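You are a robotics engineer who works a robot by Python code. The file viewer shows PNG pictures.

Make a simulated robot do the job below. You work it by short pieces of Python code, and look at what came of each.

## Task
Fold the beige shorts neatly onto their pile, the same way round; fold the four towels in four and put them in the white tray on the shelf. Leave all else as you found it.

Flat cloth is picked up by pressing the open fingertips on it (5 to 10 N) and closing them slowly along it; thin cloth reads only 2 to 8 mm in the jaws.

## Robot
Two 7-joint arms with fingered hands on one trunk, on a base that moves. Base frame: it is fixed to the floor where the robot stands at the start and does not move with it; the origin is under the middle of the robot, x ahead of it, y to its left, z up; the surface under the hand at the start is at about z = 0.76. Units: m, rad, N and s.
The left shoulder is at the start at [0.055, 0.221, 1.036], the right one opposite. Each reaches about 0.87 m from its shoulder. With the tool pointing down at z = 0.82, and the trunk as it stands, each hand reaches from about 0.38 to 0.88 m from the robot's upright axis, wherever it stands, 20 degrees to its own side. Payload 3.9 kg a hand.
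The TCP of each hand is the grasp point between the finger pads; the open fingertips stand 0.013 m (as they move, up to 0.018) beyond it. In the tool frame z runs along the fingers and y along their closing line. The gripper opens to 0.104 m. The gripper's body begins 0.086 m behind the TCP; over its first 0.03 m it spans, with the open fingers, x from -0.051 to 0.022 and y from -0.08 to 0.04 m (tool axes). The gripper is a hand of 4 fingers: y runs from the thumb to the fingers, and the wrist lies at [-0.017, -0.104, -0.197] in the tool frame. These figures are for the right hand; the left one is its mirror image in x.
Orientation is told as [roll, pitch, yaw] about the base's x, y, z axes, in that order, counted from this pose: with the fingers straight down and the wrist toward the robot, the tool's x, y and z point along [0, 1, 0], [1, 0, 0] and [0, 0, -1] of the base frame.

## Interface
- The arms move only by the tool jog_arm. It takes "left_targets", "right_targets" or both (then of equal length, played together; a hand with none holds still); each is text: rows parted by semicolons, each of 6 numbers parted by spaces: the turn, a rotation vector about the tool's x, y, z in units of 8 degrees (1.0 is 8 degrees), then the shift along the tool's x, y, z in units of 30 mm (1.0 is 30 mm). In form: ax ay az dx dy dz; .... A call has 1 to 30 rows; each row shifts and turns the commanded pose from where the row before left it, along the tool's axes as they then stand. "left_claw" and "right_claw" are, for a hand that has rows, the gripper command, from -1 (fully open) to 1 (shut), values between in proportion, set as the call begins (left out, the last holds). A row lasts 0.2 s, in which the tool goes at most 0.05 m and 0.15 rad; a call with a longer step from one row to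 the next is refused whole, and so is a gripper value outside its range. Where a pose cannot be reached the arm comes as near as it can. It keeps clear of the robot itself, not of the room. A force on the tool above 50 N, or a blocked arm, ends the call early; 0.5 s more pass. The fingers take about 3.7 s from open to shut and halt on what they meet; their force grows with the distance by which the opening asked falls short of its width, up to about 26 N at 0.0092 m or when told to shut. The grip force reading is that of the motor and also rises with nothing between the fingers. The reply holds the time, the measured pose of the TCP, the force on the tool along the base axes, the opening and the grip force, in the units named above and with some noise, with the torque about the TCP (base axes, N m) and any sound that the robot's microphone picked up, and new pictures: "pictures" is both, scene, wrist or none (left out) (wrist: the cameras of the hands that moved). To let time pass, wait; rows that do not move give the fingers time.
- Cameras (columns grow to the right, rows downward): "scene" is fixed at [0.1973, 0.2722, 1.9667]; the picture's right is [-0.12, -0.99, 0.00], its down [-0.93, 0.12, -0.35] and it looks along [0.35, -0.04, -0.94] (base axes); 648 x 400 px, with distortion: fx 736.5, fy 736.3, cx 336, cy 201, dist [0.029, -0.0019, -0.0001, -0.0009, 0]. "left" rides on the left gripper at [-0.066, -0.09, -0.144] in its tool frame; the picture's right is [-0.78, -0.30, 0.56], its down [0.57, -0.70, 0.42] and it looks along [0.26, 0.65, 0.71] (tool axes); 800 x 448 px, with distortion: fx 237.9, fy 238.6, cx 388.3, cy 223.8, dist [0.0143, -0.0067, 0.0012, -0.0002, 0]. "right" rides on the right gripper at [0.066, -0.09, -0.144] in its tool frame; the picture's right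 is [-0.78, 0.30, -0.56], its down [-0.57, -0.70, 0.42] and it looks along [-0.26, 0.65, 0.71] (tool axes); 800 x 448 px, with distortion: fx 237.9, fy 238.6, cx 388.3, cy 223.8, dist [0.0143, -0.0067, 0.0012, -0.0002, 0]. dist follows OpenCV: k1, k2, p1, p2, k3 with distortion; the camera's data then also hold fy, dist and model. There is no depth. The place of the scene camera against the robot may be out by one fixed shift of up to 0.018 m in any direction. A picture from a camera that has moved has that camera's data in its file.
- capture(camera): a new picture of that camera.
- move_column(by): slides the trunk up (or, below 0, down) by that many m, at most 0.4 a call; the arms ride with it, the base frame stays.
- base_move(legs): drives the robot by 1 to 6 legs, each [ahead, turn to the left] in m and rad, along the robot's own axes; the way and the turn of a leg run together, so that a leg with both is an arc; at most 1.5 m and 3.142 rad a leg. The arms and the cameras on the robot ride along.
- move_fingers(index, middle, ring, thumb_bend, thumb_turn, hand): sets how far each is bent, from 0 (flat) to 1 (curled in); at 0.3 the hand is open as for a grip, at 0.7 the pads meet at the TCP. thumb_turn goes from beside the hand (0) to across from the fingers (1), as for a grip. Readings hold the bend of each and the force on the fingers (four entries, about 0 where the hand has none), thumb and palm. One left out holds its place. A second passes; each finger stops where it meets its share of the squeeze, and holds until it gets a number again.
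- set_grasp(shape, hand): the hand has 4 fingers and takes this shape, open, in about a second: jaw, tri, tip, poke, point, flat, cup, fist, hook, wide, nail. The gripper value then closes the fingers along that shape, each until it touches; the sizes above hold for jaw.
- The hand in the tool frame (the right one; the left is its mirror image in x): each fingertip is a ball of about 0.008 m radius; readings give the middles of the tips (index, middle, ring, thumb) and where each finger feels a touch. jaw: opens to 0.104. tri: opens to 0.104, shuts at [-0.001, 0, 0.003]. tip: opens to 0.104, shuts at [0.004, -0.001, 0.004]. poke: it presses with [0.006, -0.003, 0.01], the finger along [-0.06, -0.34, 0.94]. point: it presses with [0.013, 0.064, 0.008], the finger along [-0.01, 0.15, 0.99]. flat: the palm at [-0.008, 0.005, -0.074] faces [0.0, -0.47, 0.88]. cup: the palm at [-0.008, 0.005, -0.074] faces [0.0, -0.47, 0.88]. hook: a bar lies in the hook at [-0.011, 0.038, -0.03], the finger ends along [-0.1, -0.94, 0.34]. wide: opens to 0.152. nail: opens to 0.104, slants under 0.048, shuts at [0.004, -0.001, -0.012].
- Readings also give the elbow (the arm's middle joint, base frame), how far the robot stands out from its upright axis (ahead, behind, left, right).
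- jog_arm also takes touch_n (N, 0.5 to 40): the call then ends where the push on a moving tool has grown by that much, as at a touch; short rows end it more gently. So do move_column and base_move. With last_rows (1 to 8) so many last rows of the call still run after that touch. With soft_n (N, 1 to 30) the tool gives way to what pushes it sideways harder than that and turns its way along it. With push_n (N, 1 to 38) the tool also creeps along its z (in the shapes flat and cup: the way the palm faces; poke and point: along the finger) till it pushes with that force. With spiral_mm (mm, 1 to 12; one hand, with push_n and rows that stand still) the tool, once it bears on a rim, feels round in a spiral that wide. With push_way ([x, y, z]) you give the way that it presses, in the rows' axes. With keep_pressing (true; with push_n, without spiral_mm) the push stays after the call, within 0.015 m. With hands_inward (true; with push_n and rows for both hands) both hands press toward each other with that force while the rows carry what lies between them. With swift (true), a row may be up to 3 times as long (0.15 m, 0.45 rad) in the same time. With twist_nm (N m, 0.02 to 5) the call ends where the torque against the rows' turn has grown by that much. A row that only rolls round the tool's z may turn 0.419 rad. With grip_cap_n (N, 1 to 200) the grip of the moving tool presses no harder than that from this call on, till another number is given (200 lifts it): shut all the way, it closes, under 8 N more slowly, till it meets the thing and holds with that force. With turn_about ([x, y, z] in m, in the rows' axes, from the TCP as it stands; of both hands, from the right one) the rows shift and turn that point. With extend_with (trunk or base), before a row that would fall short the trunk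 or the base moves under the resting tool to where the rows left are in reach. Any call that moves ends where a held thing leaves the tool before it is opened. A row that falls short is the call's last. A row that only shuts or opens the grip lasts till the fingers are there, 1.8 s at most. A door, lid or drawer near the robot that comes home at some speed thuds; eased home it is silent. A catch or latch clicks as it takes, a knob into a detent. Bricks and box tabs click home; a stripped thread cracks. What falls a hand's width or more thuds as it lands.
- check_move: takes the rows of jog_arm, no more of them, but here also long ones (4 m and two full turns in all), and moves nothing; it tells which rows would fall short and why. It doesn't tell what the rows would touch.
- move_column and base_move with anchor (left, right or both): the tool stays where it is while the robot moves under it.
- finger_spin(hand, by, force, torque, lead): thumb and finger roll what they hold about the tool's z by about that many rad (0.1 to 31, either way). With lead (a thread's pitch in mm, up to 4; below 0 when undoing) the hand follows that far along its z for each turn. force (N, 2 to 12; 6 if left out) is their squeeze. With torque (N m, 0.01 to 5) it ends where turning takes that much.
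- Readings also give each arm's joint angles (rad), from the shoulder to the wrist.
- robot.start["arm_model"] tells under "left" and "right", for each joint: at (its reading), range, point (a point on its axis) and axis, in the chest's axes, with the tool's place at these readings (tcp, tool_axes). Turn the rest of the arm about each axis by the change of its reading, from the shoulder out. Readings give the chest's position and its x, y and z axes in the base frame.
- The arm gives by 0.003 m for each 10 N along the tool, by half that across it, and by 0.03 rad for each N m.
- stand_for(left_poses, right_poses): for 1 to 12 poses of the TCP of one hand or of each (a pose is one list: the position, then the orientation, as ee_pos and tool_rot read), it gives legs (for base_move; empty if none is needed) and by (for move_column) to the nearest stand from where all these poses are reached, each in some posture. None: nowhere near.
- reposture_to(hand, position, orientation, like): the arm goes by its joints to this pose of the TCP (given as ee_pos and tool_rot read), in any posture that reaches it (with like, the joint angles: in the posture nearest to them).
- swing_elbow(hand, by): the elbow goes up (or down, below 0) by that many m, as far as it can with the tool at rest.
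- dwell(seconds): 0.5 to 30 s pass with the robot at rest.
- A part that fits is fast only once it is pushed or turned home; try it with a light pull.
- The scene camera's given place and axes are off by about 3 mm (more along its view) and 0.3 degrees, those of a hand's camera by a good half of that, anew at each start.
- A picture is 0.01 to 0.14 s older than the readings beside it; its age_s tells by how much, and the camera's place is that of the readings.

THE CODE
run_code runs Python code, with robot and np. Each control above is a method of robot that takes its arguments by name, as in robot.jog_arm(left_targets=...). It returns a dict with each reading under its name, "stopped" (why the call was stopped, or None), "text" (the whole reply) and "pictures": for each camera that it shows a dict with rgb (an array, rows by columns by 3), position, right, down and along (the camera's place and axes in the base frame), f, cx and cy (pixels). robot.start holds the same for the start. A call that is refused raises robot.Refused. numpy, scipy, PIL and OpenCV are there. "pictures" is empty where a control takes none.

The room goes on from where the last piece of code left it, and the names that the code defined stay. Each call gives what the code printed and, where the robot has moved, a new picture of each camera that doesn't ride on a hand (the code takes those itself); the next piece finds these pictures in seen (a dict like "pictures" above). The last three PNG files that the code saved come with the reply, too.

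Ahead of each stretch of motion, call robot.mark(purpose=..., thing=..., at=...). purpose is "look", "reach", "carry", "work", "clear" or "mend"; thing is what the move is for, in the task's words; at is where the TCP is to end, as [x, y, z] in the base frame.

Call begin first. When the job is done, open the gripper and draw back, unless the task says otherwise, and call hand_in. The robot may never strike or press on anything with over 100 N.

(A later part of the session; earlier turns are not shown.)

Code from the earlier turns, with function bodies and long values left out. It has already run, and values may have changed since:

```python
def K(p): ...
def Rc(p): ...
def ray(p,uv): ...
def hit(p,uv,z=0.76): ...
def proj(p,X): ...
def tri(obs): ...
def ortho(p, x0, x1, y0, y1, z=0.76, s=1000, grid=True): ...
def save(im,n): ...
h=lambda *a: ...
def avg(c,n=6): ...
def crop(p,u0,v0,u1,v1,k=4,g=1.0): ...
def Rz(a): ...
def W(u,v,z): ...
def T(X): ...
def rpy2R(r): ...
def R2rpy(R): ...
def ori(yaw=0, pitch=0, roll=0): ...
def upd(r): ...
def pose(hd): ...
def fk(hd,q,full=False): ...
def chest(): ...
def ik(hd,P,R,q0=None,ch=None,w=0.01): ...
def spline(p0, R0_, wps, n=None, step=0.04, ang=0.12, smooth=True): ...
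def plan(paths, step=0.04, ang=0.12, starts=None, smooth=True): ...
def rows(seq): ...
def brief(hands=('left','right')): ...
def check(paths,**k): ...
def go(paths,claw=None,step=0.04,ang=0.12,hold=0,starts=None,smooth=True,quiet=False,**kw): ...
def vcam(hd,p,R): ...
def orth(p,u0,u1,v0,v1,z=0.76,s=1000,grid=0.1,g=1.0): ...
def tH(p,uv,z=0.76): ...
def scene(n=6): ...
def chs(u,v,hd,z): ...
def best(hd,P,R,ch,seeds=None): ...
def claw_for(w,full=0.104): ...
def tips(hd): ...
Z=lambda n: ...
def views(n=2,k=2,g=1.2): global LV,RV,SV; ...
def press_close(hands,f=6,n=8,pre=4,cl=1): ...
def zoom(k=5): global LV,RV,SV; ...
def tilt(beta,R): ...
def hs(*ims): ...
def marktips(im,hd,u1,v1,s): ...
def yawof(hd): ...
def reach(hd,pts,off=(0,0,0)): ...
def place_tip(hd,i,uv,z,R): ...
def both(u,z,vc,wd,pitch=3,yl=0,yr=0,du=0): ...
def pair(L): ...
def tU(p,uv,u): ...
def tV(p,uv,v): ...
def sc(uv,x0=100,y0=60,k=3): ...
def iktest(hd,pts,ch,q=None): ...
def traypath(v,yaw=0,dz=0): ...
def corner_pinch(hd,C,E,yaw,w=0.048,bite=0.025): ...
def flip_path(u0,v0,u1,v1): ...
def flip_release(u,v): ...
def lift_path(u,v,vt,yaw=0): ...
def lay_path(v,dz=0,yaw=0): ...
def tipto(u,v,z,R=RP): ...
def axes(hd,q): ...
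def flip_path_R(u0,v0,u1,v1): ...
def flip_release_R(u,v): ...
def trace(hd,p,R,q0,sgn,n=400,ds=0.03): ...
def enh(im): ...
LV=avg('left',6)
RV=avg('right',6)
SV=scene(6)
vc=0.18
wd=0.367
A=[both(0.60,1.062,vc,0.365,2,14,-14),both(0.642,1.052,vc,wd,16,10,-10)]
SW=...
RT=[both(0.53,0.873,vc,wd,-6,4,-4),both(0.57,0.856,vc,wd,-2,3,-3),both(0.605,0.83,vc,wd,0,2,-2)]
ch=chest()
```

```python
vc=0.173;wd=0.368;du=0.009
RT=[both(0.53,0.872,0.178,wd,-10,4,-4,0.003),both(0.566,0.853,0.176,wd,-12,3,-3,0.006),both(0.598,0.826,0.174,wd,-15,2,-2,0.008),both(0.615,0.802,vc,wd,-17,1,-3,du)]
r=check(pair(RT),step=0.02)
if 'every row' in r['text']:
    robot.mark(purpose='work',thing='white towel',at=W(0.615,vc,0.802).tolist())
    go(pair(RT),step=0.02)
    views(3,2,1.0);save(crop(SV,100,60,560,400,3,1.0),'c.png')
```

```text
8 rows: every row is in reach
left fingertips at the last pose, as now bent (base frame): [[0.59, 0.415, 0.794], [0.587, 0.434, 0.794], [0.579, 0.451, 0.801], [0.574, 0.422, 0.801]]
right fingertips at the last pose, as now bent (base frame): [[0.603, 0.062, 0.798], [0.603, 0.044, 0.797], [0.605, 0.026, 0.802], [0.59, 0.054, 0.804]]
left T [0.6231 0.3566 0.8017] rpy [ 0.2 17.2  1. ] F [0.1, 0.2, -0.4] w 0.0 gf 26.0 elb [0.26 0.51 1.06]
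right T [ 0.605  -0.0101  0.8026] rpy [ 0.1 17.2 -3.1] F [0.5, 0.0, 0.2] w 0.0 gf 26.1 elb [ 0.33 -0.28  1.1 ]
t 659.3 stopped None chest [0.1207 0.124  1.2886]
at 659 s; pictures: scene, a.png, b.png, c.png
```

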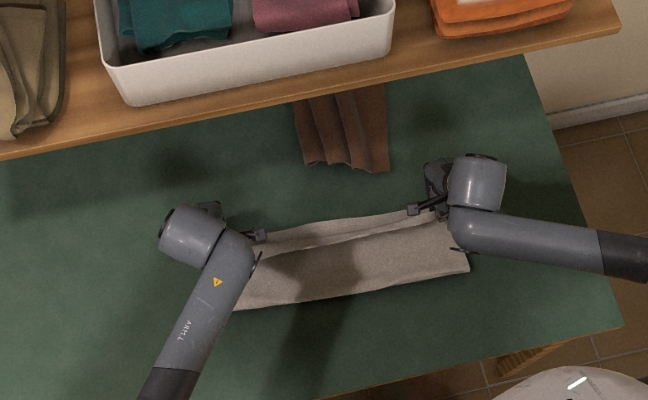

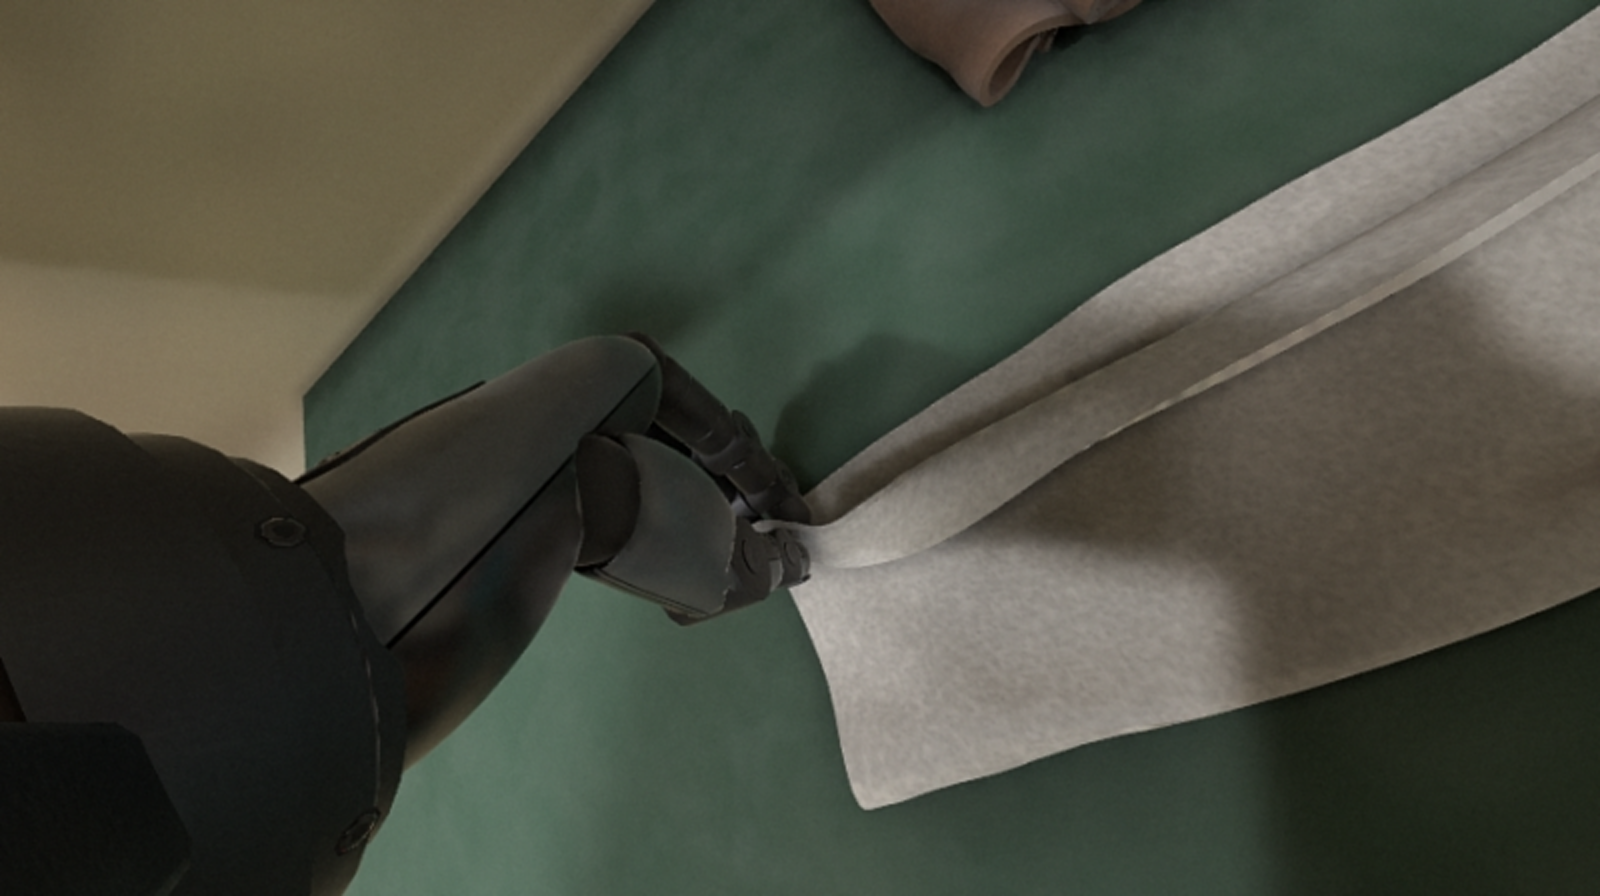

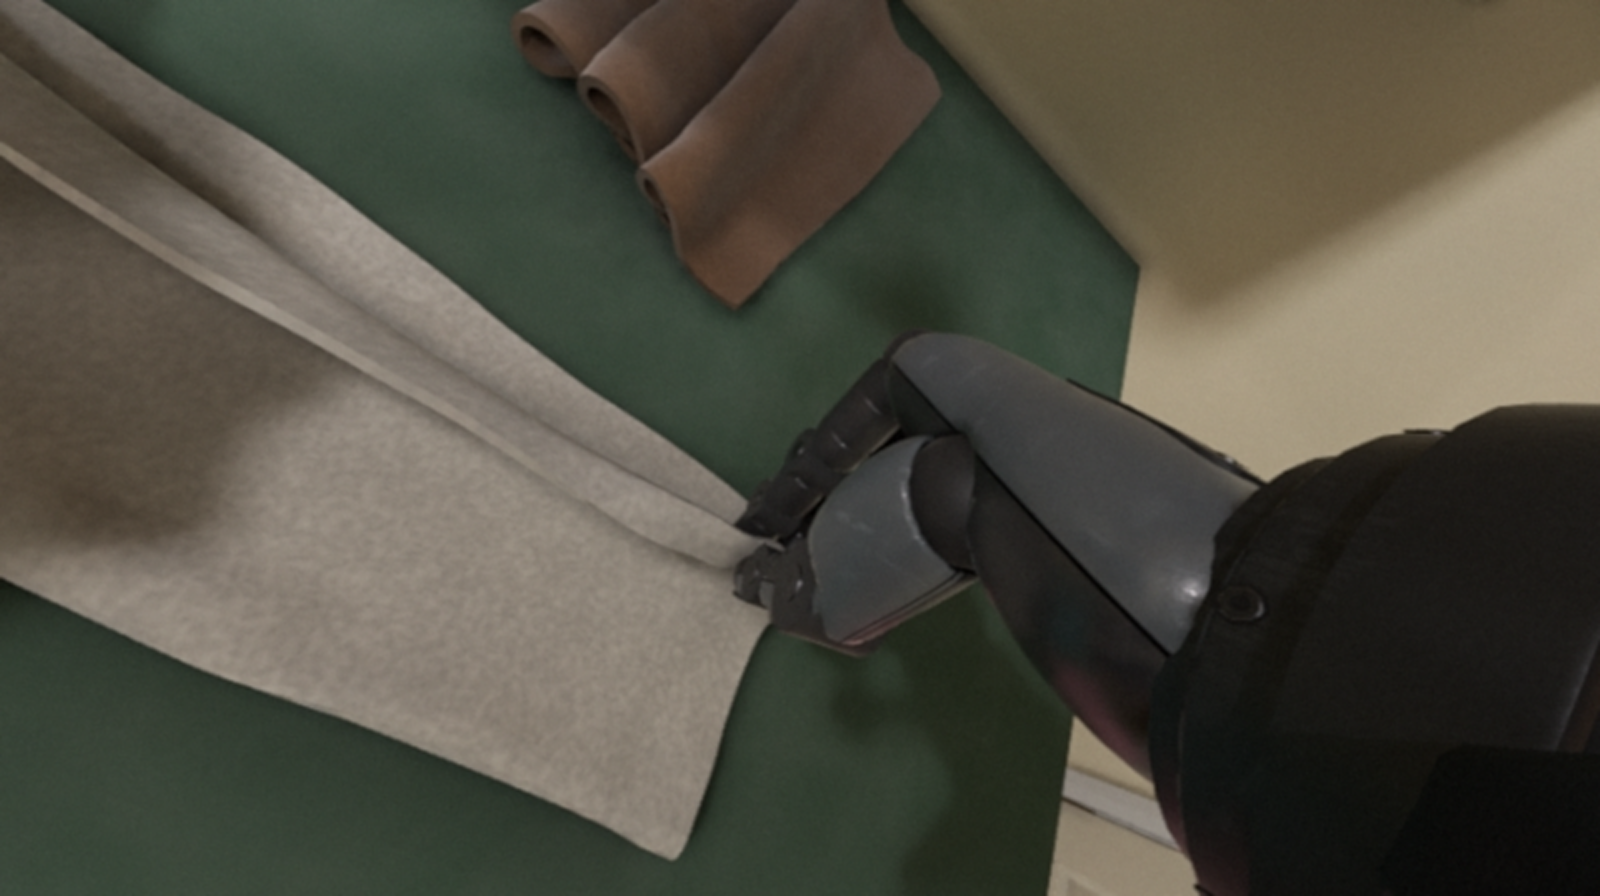

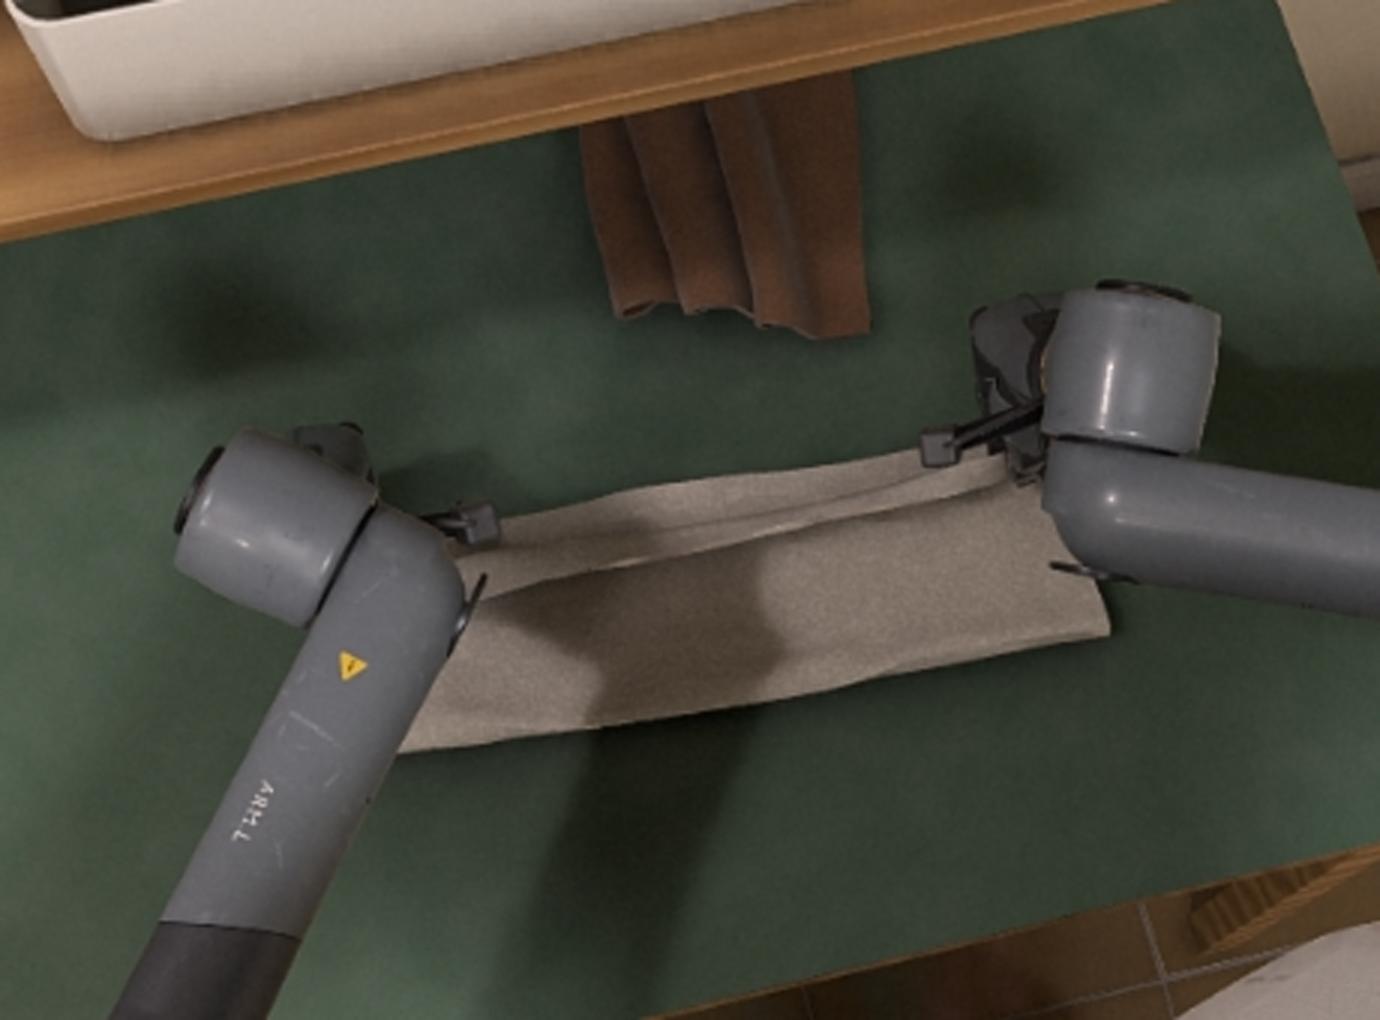

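```python
def plane_hit(p,uv,q,uva,uvb):
    # ray of camera p at uv against the plane through camera q's image line a-b
    d=ray(p,uv)[0];n=np.cross(ray(q,uva)[0],ray(q,uvb)[0]);o=np.array(p['position']);oq=np.array(q['position'])
    return T(o+d*((oq-o)@n)/(d@n))
print(T(LV['position']),T(RV['position']),T(SV['position']))
for uv in [(1200,386),(1400,275),(1590,165)]:
    print('edge L',plane_hit(LV,h(*uv),SV,sc((600,570)),sc((810,525))))
for uv in [(10,155),(200,272),(400,385)]:
    print('edge R',plane_hit(RV,h(*uv),SV,sc((600,570)),sc((810,525))))
for uv in [(1200,322),(1400,212),(1590,103)]:
    print('bend L',plane_hit(LV,h(*uv),SV,sc((600,541)),sc((810,501))), tH(LV,h(*uv),0.78))
for nm,p,uv in [('creaseL',LV,h(866,808)),('creaseR',RV,h(676,858)),('mid',SV,sc((750,705))),('R',SV,sc((1110,635)))]: print(nm,tH(p,uv,0.768))
```

```text
[0.5803 0.2897 0.965 ] [0.5656 0.0582 0.9658] [0.2415 0.2543 1.9667]
edge L [0.5964 0.2268 0.8055]
edge L [0.595  0.1821 0.8083]
edge L [0.5935 0.1445 0.8113]
edge R [0.5893 0.1861 0.827 ]
edge R [0.5866 0.1443 0.8339]
edge R [0.5861 0.1036 0.834 ]
bend L [0.6083 0.2217 0.8186] [0.6157 0.2038 0.78  ]
bend L [0.604  0.1861 0.828 ] [0.6123 0.1499 0.78  ]
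bend L [0.6009 0.1567 0.8345] [0.6095 0.1012 0.78  ]
creaseL [0.5307 0.3874 0.768 ]
creaseR [ 0.4972 -0.0405  0.768 ]
mid [0.5127 0.1665 0.768 ]
R [ 0.505  -0.0388  0.768 ]
at 659 s; pictures: none, as the robot has not moved
```

```python
robot.mark(purpose='clear',thing='white towel',at=W(0.63,0.173,0.85).tolist())
go(pair([both(0.619,0.796,0.173,0.364,-22,1,-3,0.009)]),step=0.006,quiet=True)
go(pair([both(0.622,0.799,0.173,0.364,-20,1,-3,0.009)]),step=0.0005,claw={'left':claw_for(0.05),'right':claw_for(0.05)})
views(2,2,1.0)
```

```text
left T [0.6305 0.3541 0.7991] rpy [-0.  20.   1.2] F [0.2, 0.5, -0.4] w 0.0505 gf 0.1 elb [0.28 0.5  1.06]
right T [ 0.6131 -0.0093  0.7985] rpy [ 0.1 20.  -3.2] F [0.4, -0.1, 0.2] w 0.0493 gf 0.0 elb [ 0.35 -0.27  1.11]
t 662.4 stopped None chest [0.1212 0.1238 1.2885]
at 662 s; pictures: scene, a.png, b.png
```

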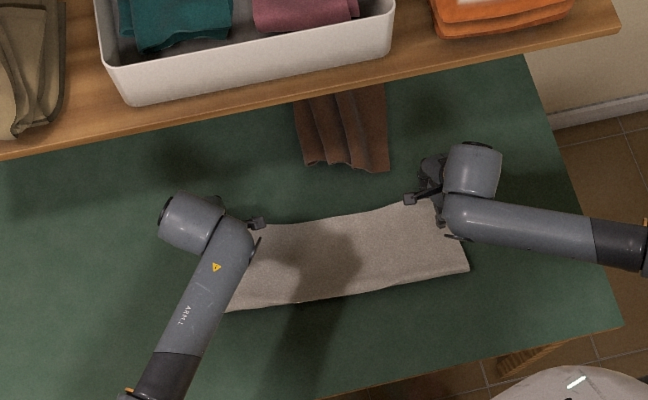

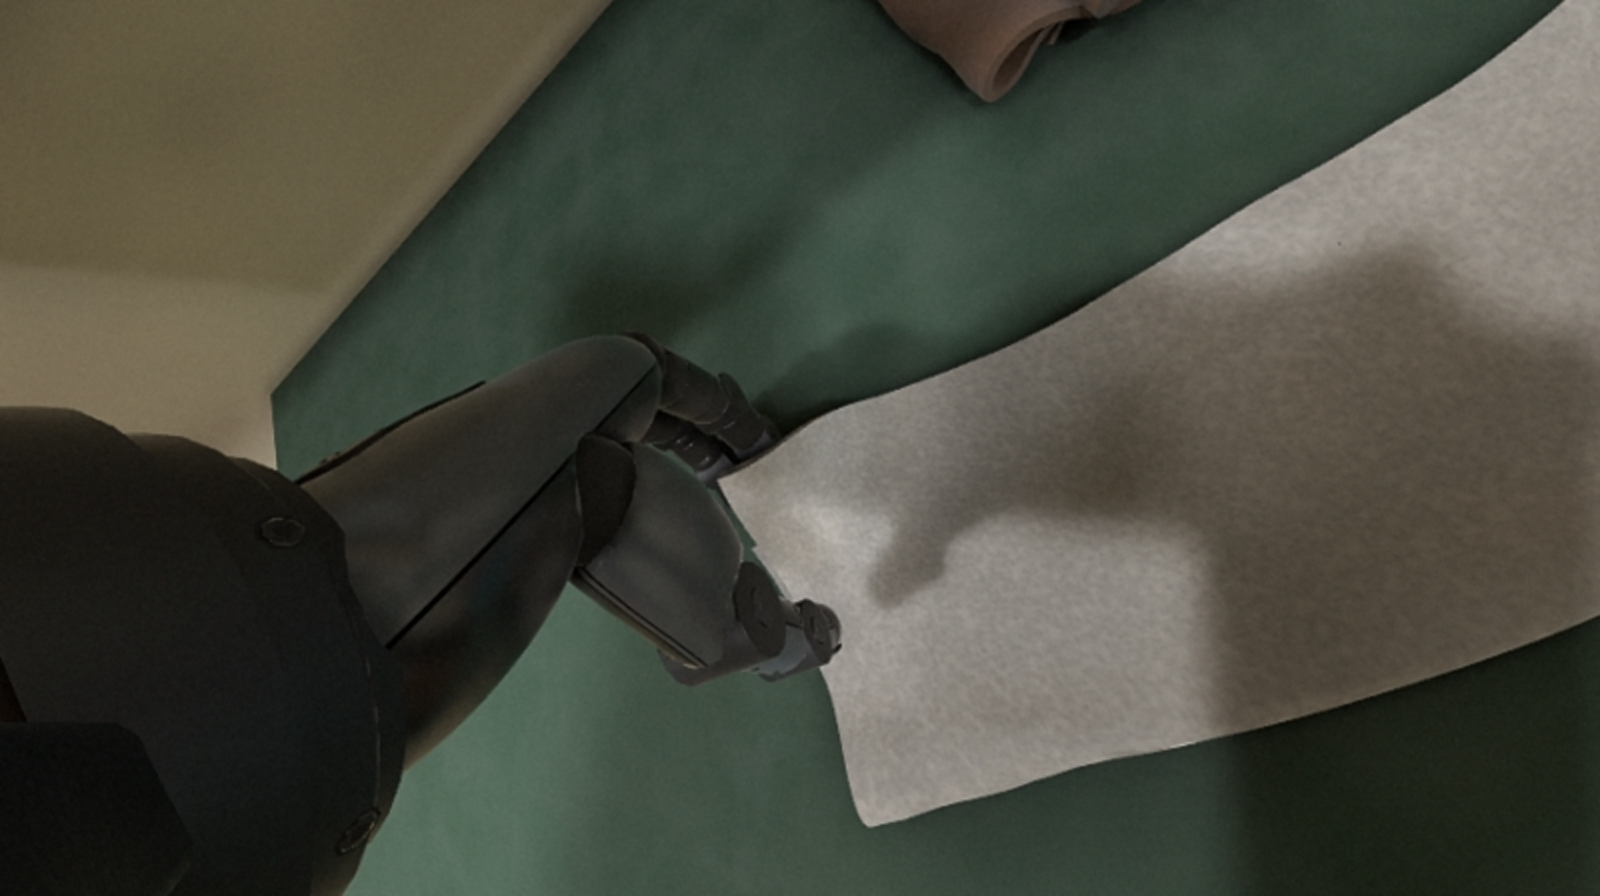

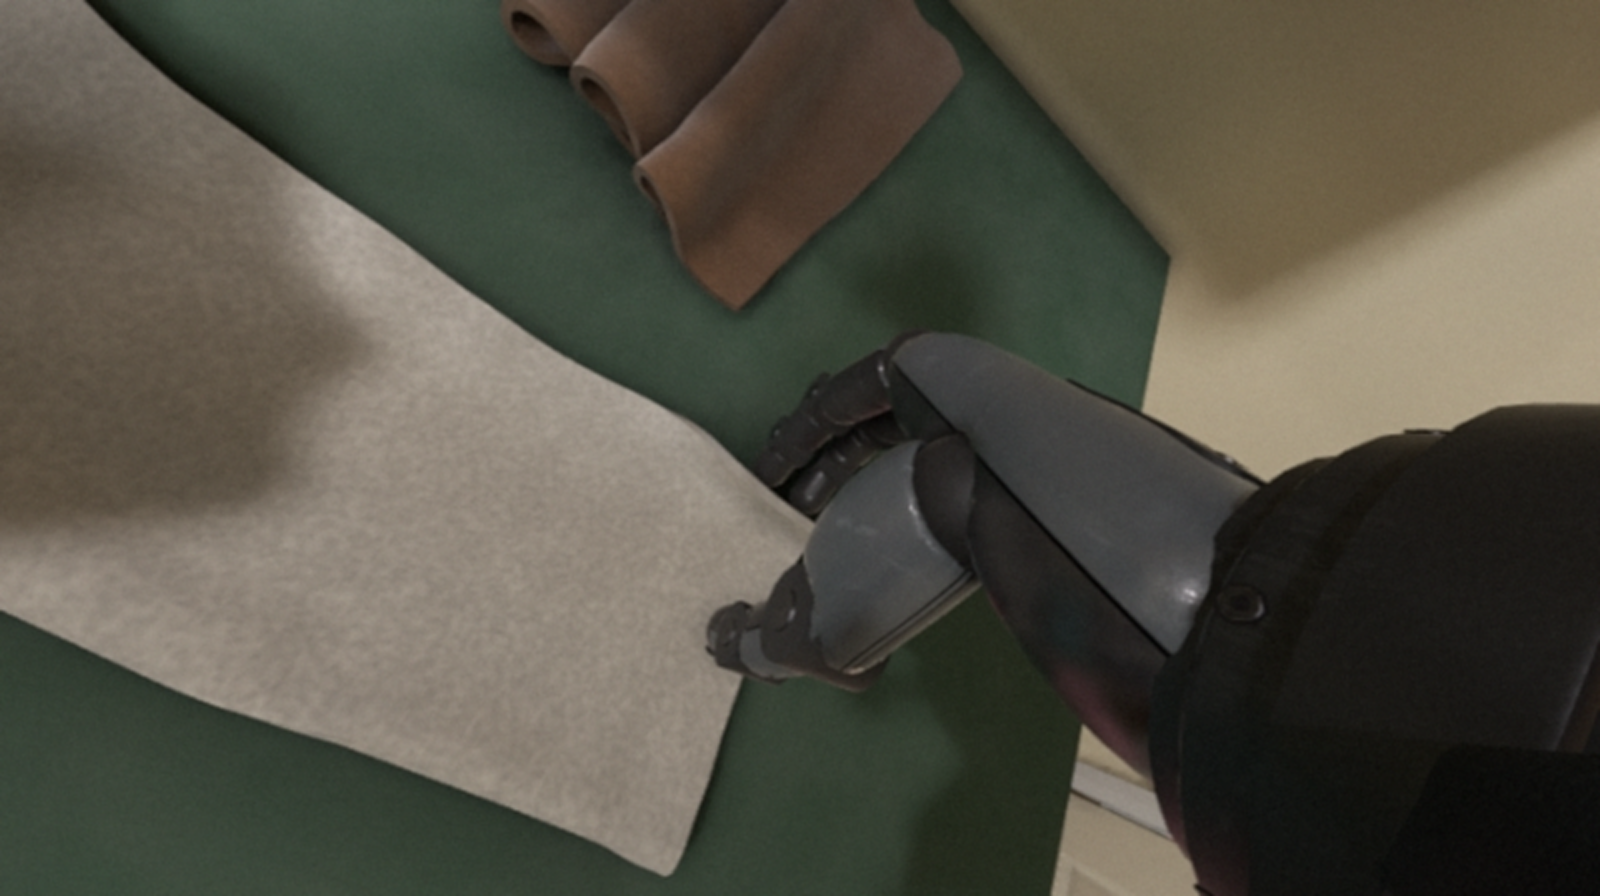

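```python
PL=[(W(0.648,0.356,0.801),ori(1,-14)),(W(0.655,0.36,0.825),ori(0,-7)),(W(0.63,0.41,0.865),ori(-12,-2)),(W(0.53,0.57,0.875),ori(-44,0))]
PR=[(W(0.63,-0.011,0.80),ori(-3,-14)),(W(0.637,-0.012,0.825),ori(-1,-7)),(W(0.62,0.01,0.862),ori(12,-2)),(W(0.585,0.13,0.88),ori(52,0))]
r=check({'left':PL,'right':PR},step=0.025)
if 'every row' in r['text']:
    robot.mark(purpose='clear',thing='white towel',at=W(0.585,0.13,0.88).tolist())
    go({'left':PL[:2],'right':PR[:2]},step=0.012,quiet=True)
    go({'left':PL[2:],'right':PR[2:]},step=0.035)
    views(3,2,1.0);save(crop(SV,100,60,560,400,3,1.0),'c.png')
```

```text
13 rows: every row is in reach
left fingertips at the last pose, as now bent (base frame): [[0.486, 0.596, 0.872], [0.499, 0.613, 0.872], [0.512, 0.629, 0.876], [0.44, 0.645, 0.873]]
right fingertips at the last pose, as now bent (base frame): [[0.576, 0.226, 0.876], [0.594, 0.215, 0.876], [0.612, 0.204, 0.879], [0.549, 0.164, 0.877]]
left T [0.5305 0.5696 0.8755] rpy [ -0.3   0.1 -44.2] F [0.2, 0.6, -0.3] w 0.0502 gf 0.1 elb [0.16 0.63 1.24]
right T [0.5852 0.1299 0.8792] rpy [ 0.  -0.1 52. ] F [0.7, -0.1, -0.2] w 0.0493 gf 0.0 elb [ 0.38 -0.27  1.14]
t 665.9 stopped None chest [0.1212 0.1231 1.2888]
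at 666 s; pictures: scene, a.png, b.png, c.png
```

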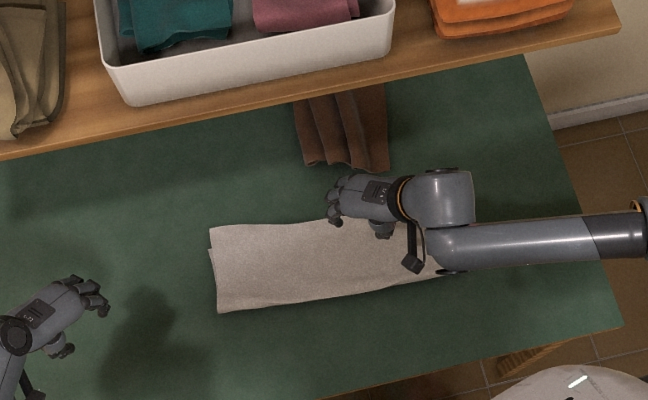

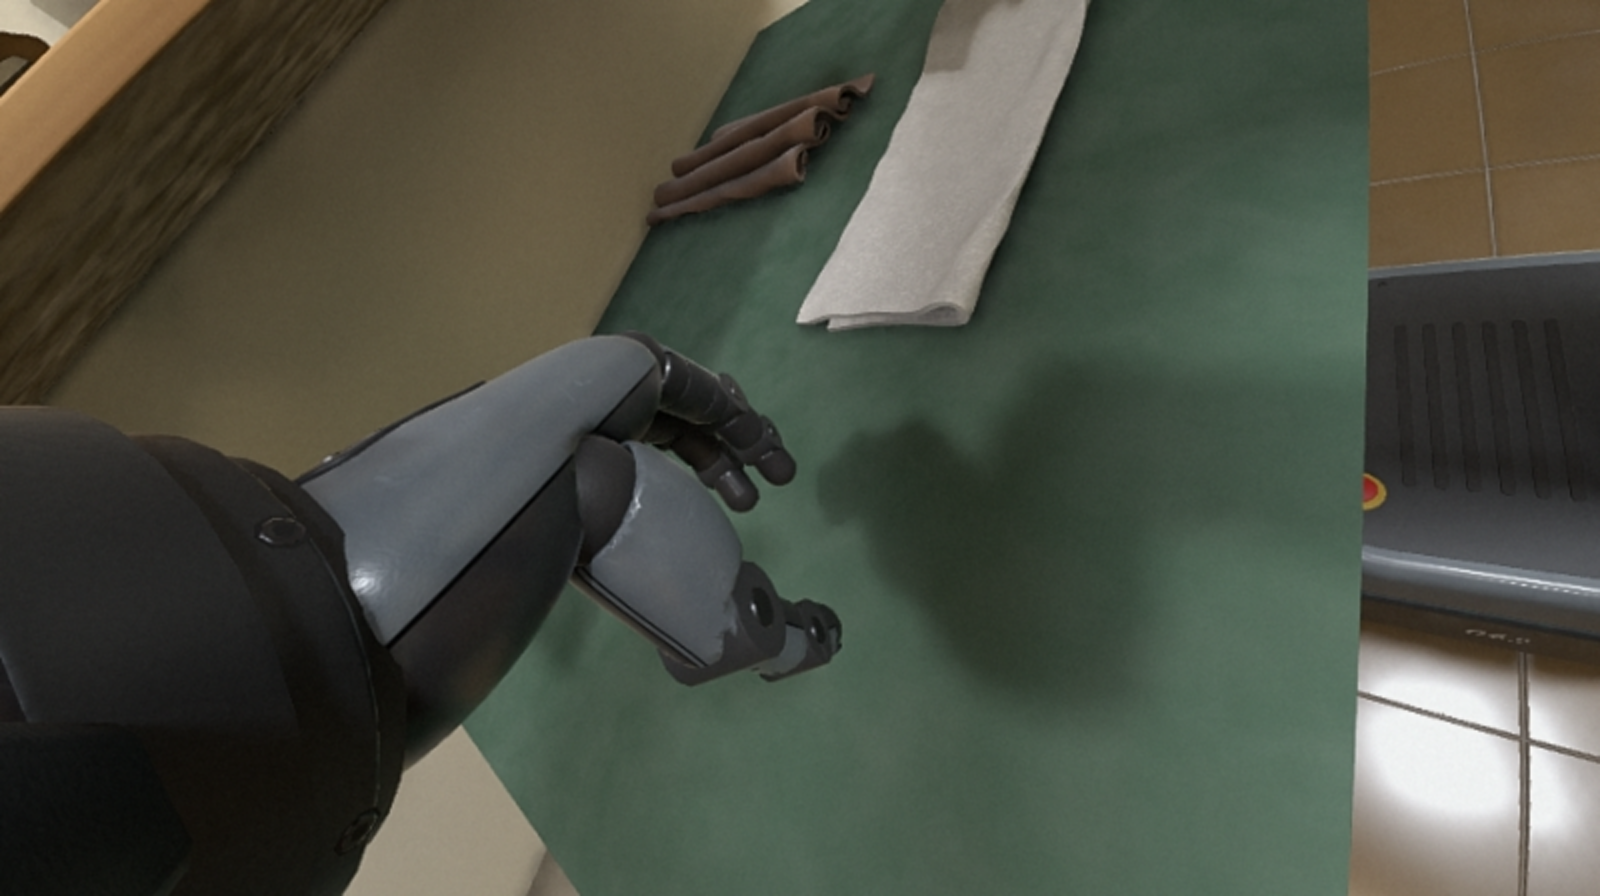

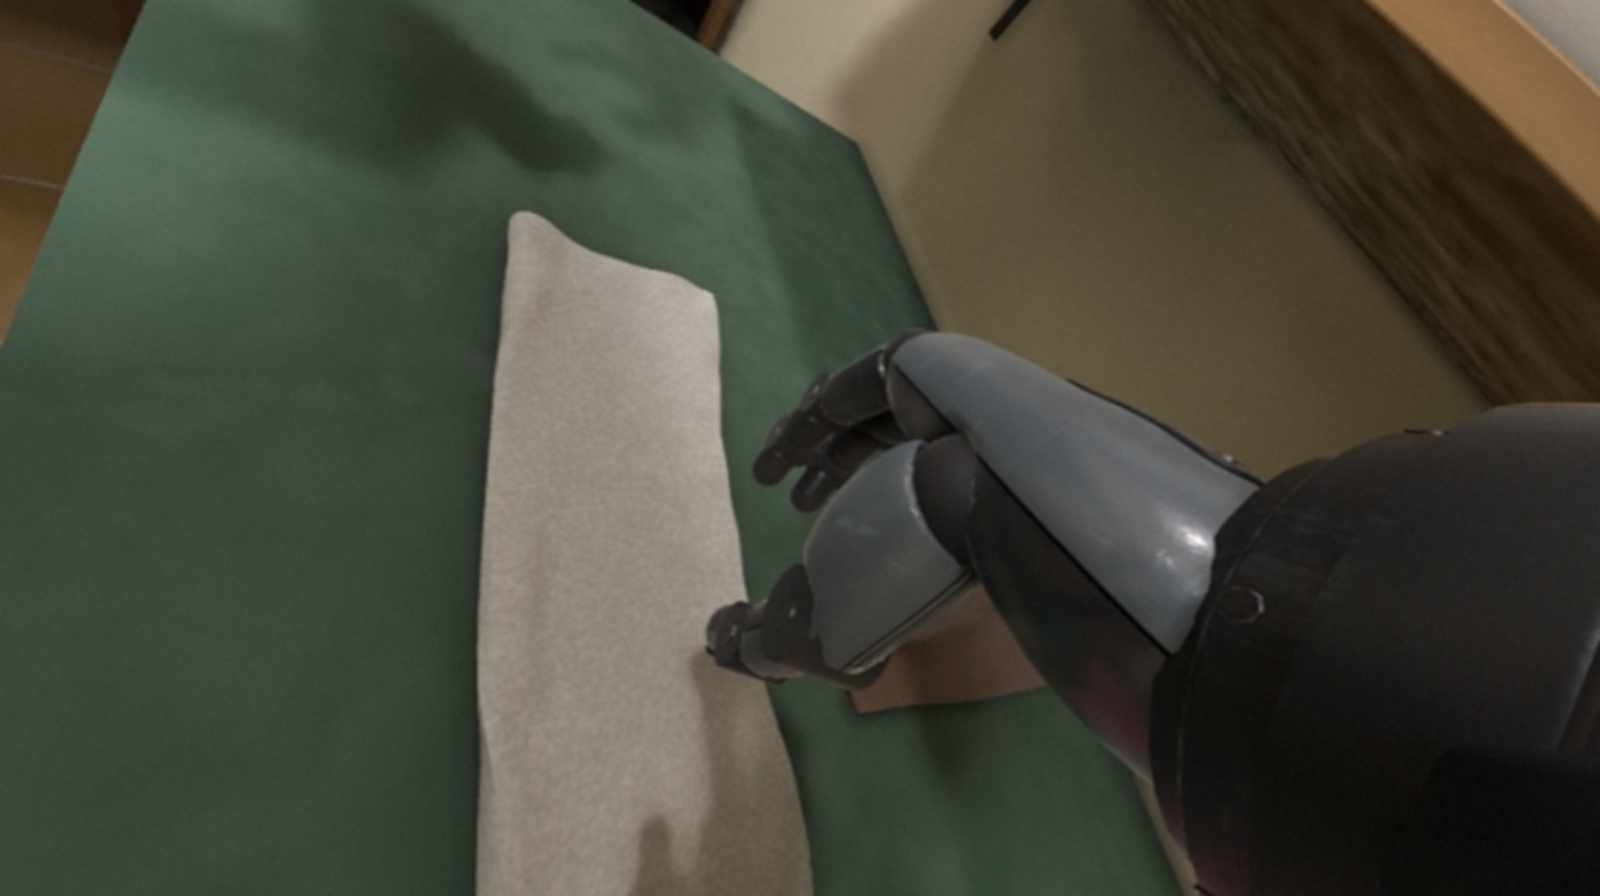

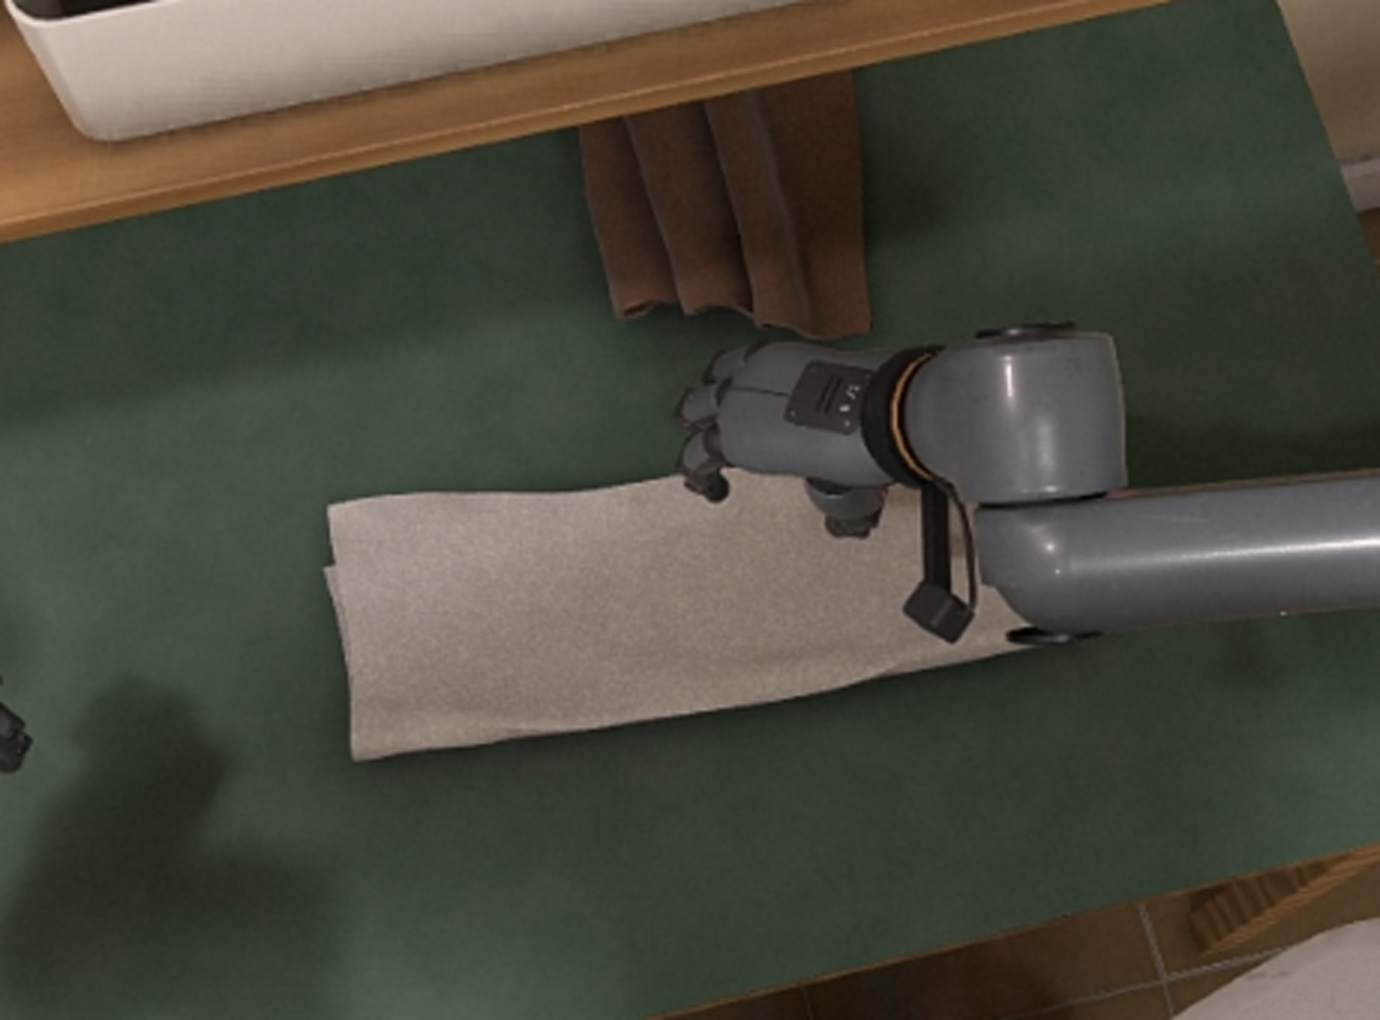

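```python
for nm,uv,z in [('topL',(329,505),0.763),('lowL',(324,567),0.763),('creaseL',(355,760),0.768),('e1',(430,492),0.765),('e2',(580,492),0.765),('e3',(670,477),0.765),('c1',(600,728),0.768),('c2',(850,683),0.768),('c3',(1000,655),0.768),('endmid',(345,640),0.766)]:
    print(nm,tH(SV,sc(uv),z))
for nm,uv,z in [('topL',(797,321),0.763),('lowL',(829,330),0.761),('creaseL',(968,318),0.768),('endmid',(885,326),0.762),('endmid top',(885,312),0.767)]:
    print(nm,tH(LV,h(*uv),z))
save(orth(SV,0.45,0.8,-0.1,0.45,0.765,2400,0.05),'c.png')
save(crop(LV,380,120,510,185,10,1.0),'a.png')
```

```text
topL [0.6834 0.3732 0.763 ]
lowL [0.6475 0.3823 0.763 ]
creaseL [0.5331 0.3841 0.768 ]
e1 [0.677  0.3153 0.765 ]
e2 [0.6571 0.2316 0.765 ]
e3 [0.654  0.1793 0.765 ]
c1 [0.5193 0.2499 0.768 ]
c2 [0.512  0.1096 0.768 ]
c3 [0.5081 0.0242 0.768 ]
endmid [0.6017 0.3779 0.766 ]
topL [0.6836 0.3735 0.763 ]
lowL [0.6474 0.3837 0.761 ]
creaseL [0.5342 0.3872 0.768 ]
endmid [0.5966 0.3843 0.762 ]
endmid top [0.5973 0.3756 0.767 ]
at 666 s; pictures: c.png, a.png
```

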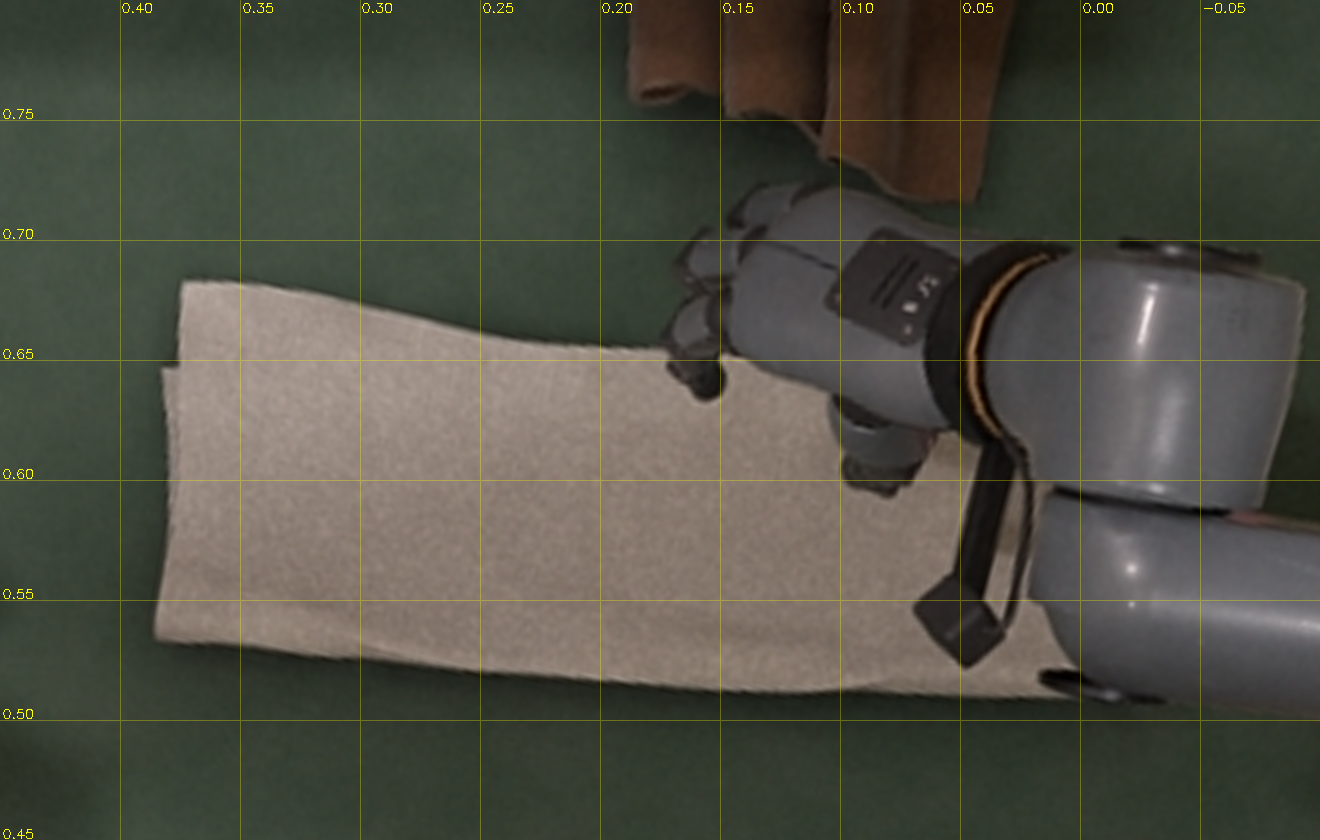

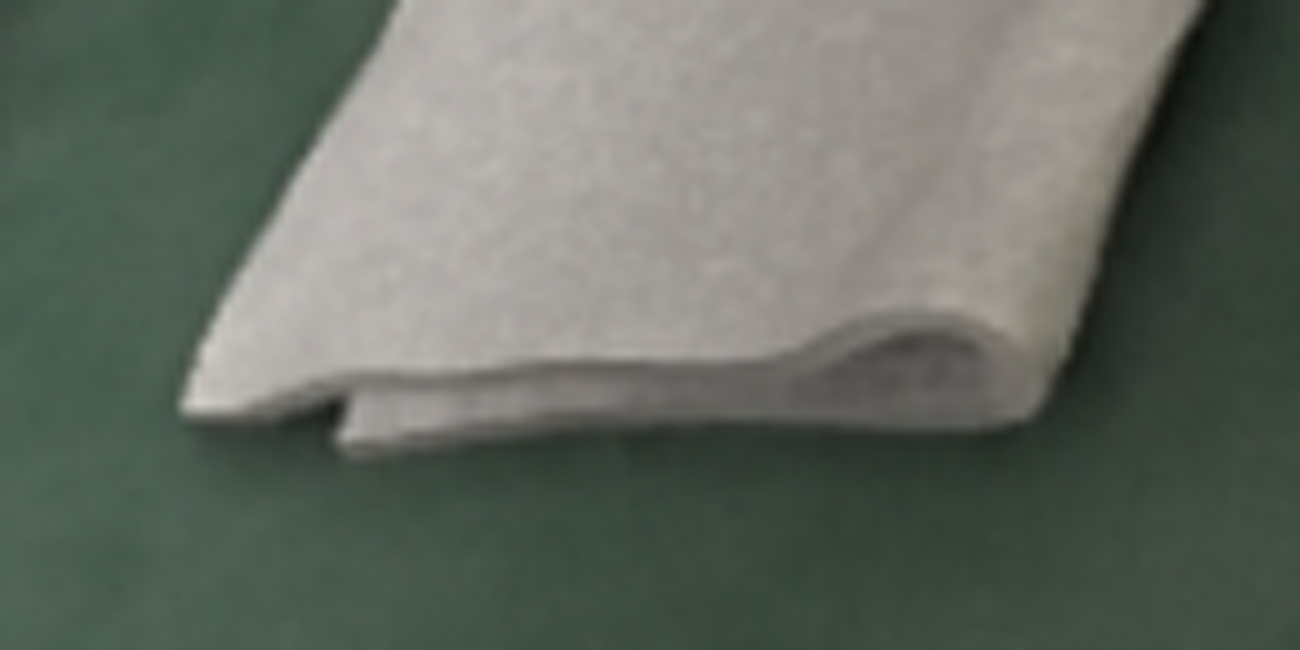

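```python
PR=[(W(0.60,0.27,0.84),ori(80,-3)),(W(0.606,0.325,0.80),ori(88,-4)),(W(0.606,0.327,0.782),ori(88,-4))]
r=check({'right':PR+[(W(0.578,0.33,0.78),ori(91,-4))]},step=0.03)
if 'every row' in r['text']:
    robot.mark(purpose='mend',thing='white towel',at=W(0.578,0.33,0.78).tolist())
    go({'right':PR},step=0.03,claw={'right':claw_for(0.052)})
    upd(robot.jog_arm(right_targets=Z(3),push_n=2.5));brief(['right']);print(tips('right').round(3).tolist())
    p,R=pose('right');z=T(p)[2]
    go({'right':[(W(0.578,0.330,z),ori(92,-4))]},step=0.005,push_n=2.5)
    print(tips('right').round(3).tolist())
    views(3,2,1.0);save(crop(LV,380,110,510,185,10,1.0),'a.png');save(orth(SV,0.45,0.8,-0.1,0.45,0.765,2400,0.05),'c.png')
```

```text
9 rows: every row is in reach
right fingertips at the last pose, as now bent (base frame): [[0.524, 0.422, 0.774], [0.545, 0.424, 0.774], [0.565, 0.427, 0.777], [0.542, 0.357, 0.78]]
right T [0.605  0.3274 0.7825] rpy [ 0.2  4.3 88.2] F [0.6, -0.1, 0.6] w 0.051 gf 0.0 elb [ 0.45 -0.03  1.14]
t 668.0 stopped None chest [0.121  0.1241 1.2889]
right T [0.6047 0.3267 0.7806] rpy [ 0.1  4.2 88.1] F [0.9, 0.2, 1.3] w 0.0516 gf 0.1 elb [ 0.45 -0.03  1.14]
t 668.7 stopped None chest [0.121  0.1241 1.2889]
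[[0.596, 0.361, 0.774], [0.617, 0.36, 0.774], [0.638, 0.36, 0.778], [0.604, 0.292, 0.78]]
right T [0.5794 0.3302 0.7792] rpy [-0.2  3.7 91.9] F [3.5, 0.0, 2.8] w 0.0513 gf 0.1 elb [ 0.45 -0.04  1.13]
t 670.3 stopped None chest [0.1213 0.1237 1.2889]
[[0.568, 0.361, 0.773], [0.589, 0.364, 0.773], [0.61, 0.365, 0.777], [0.581, 0.295, 0.779]]
at 670 s; pictures: scene, b.png, a.png, c.png
```

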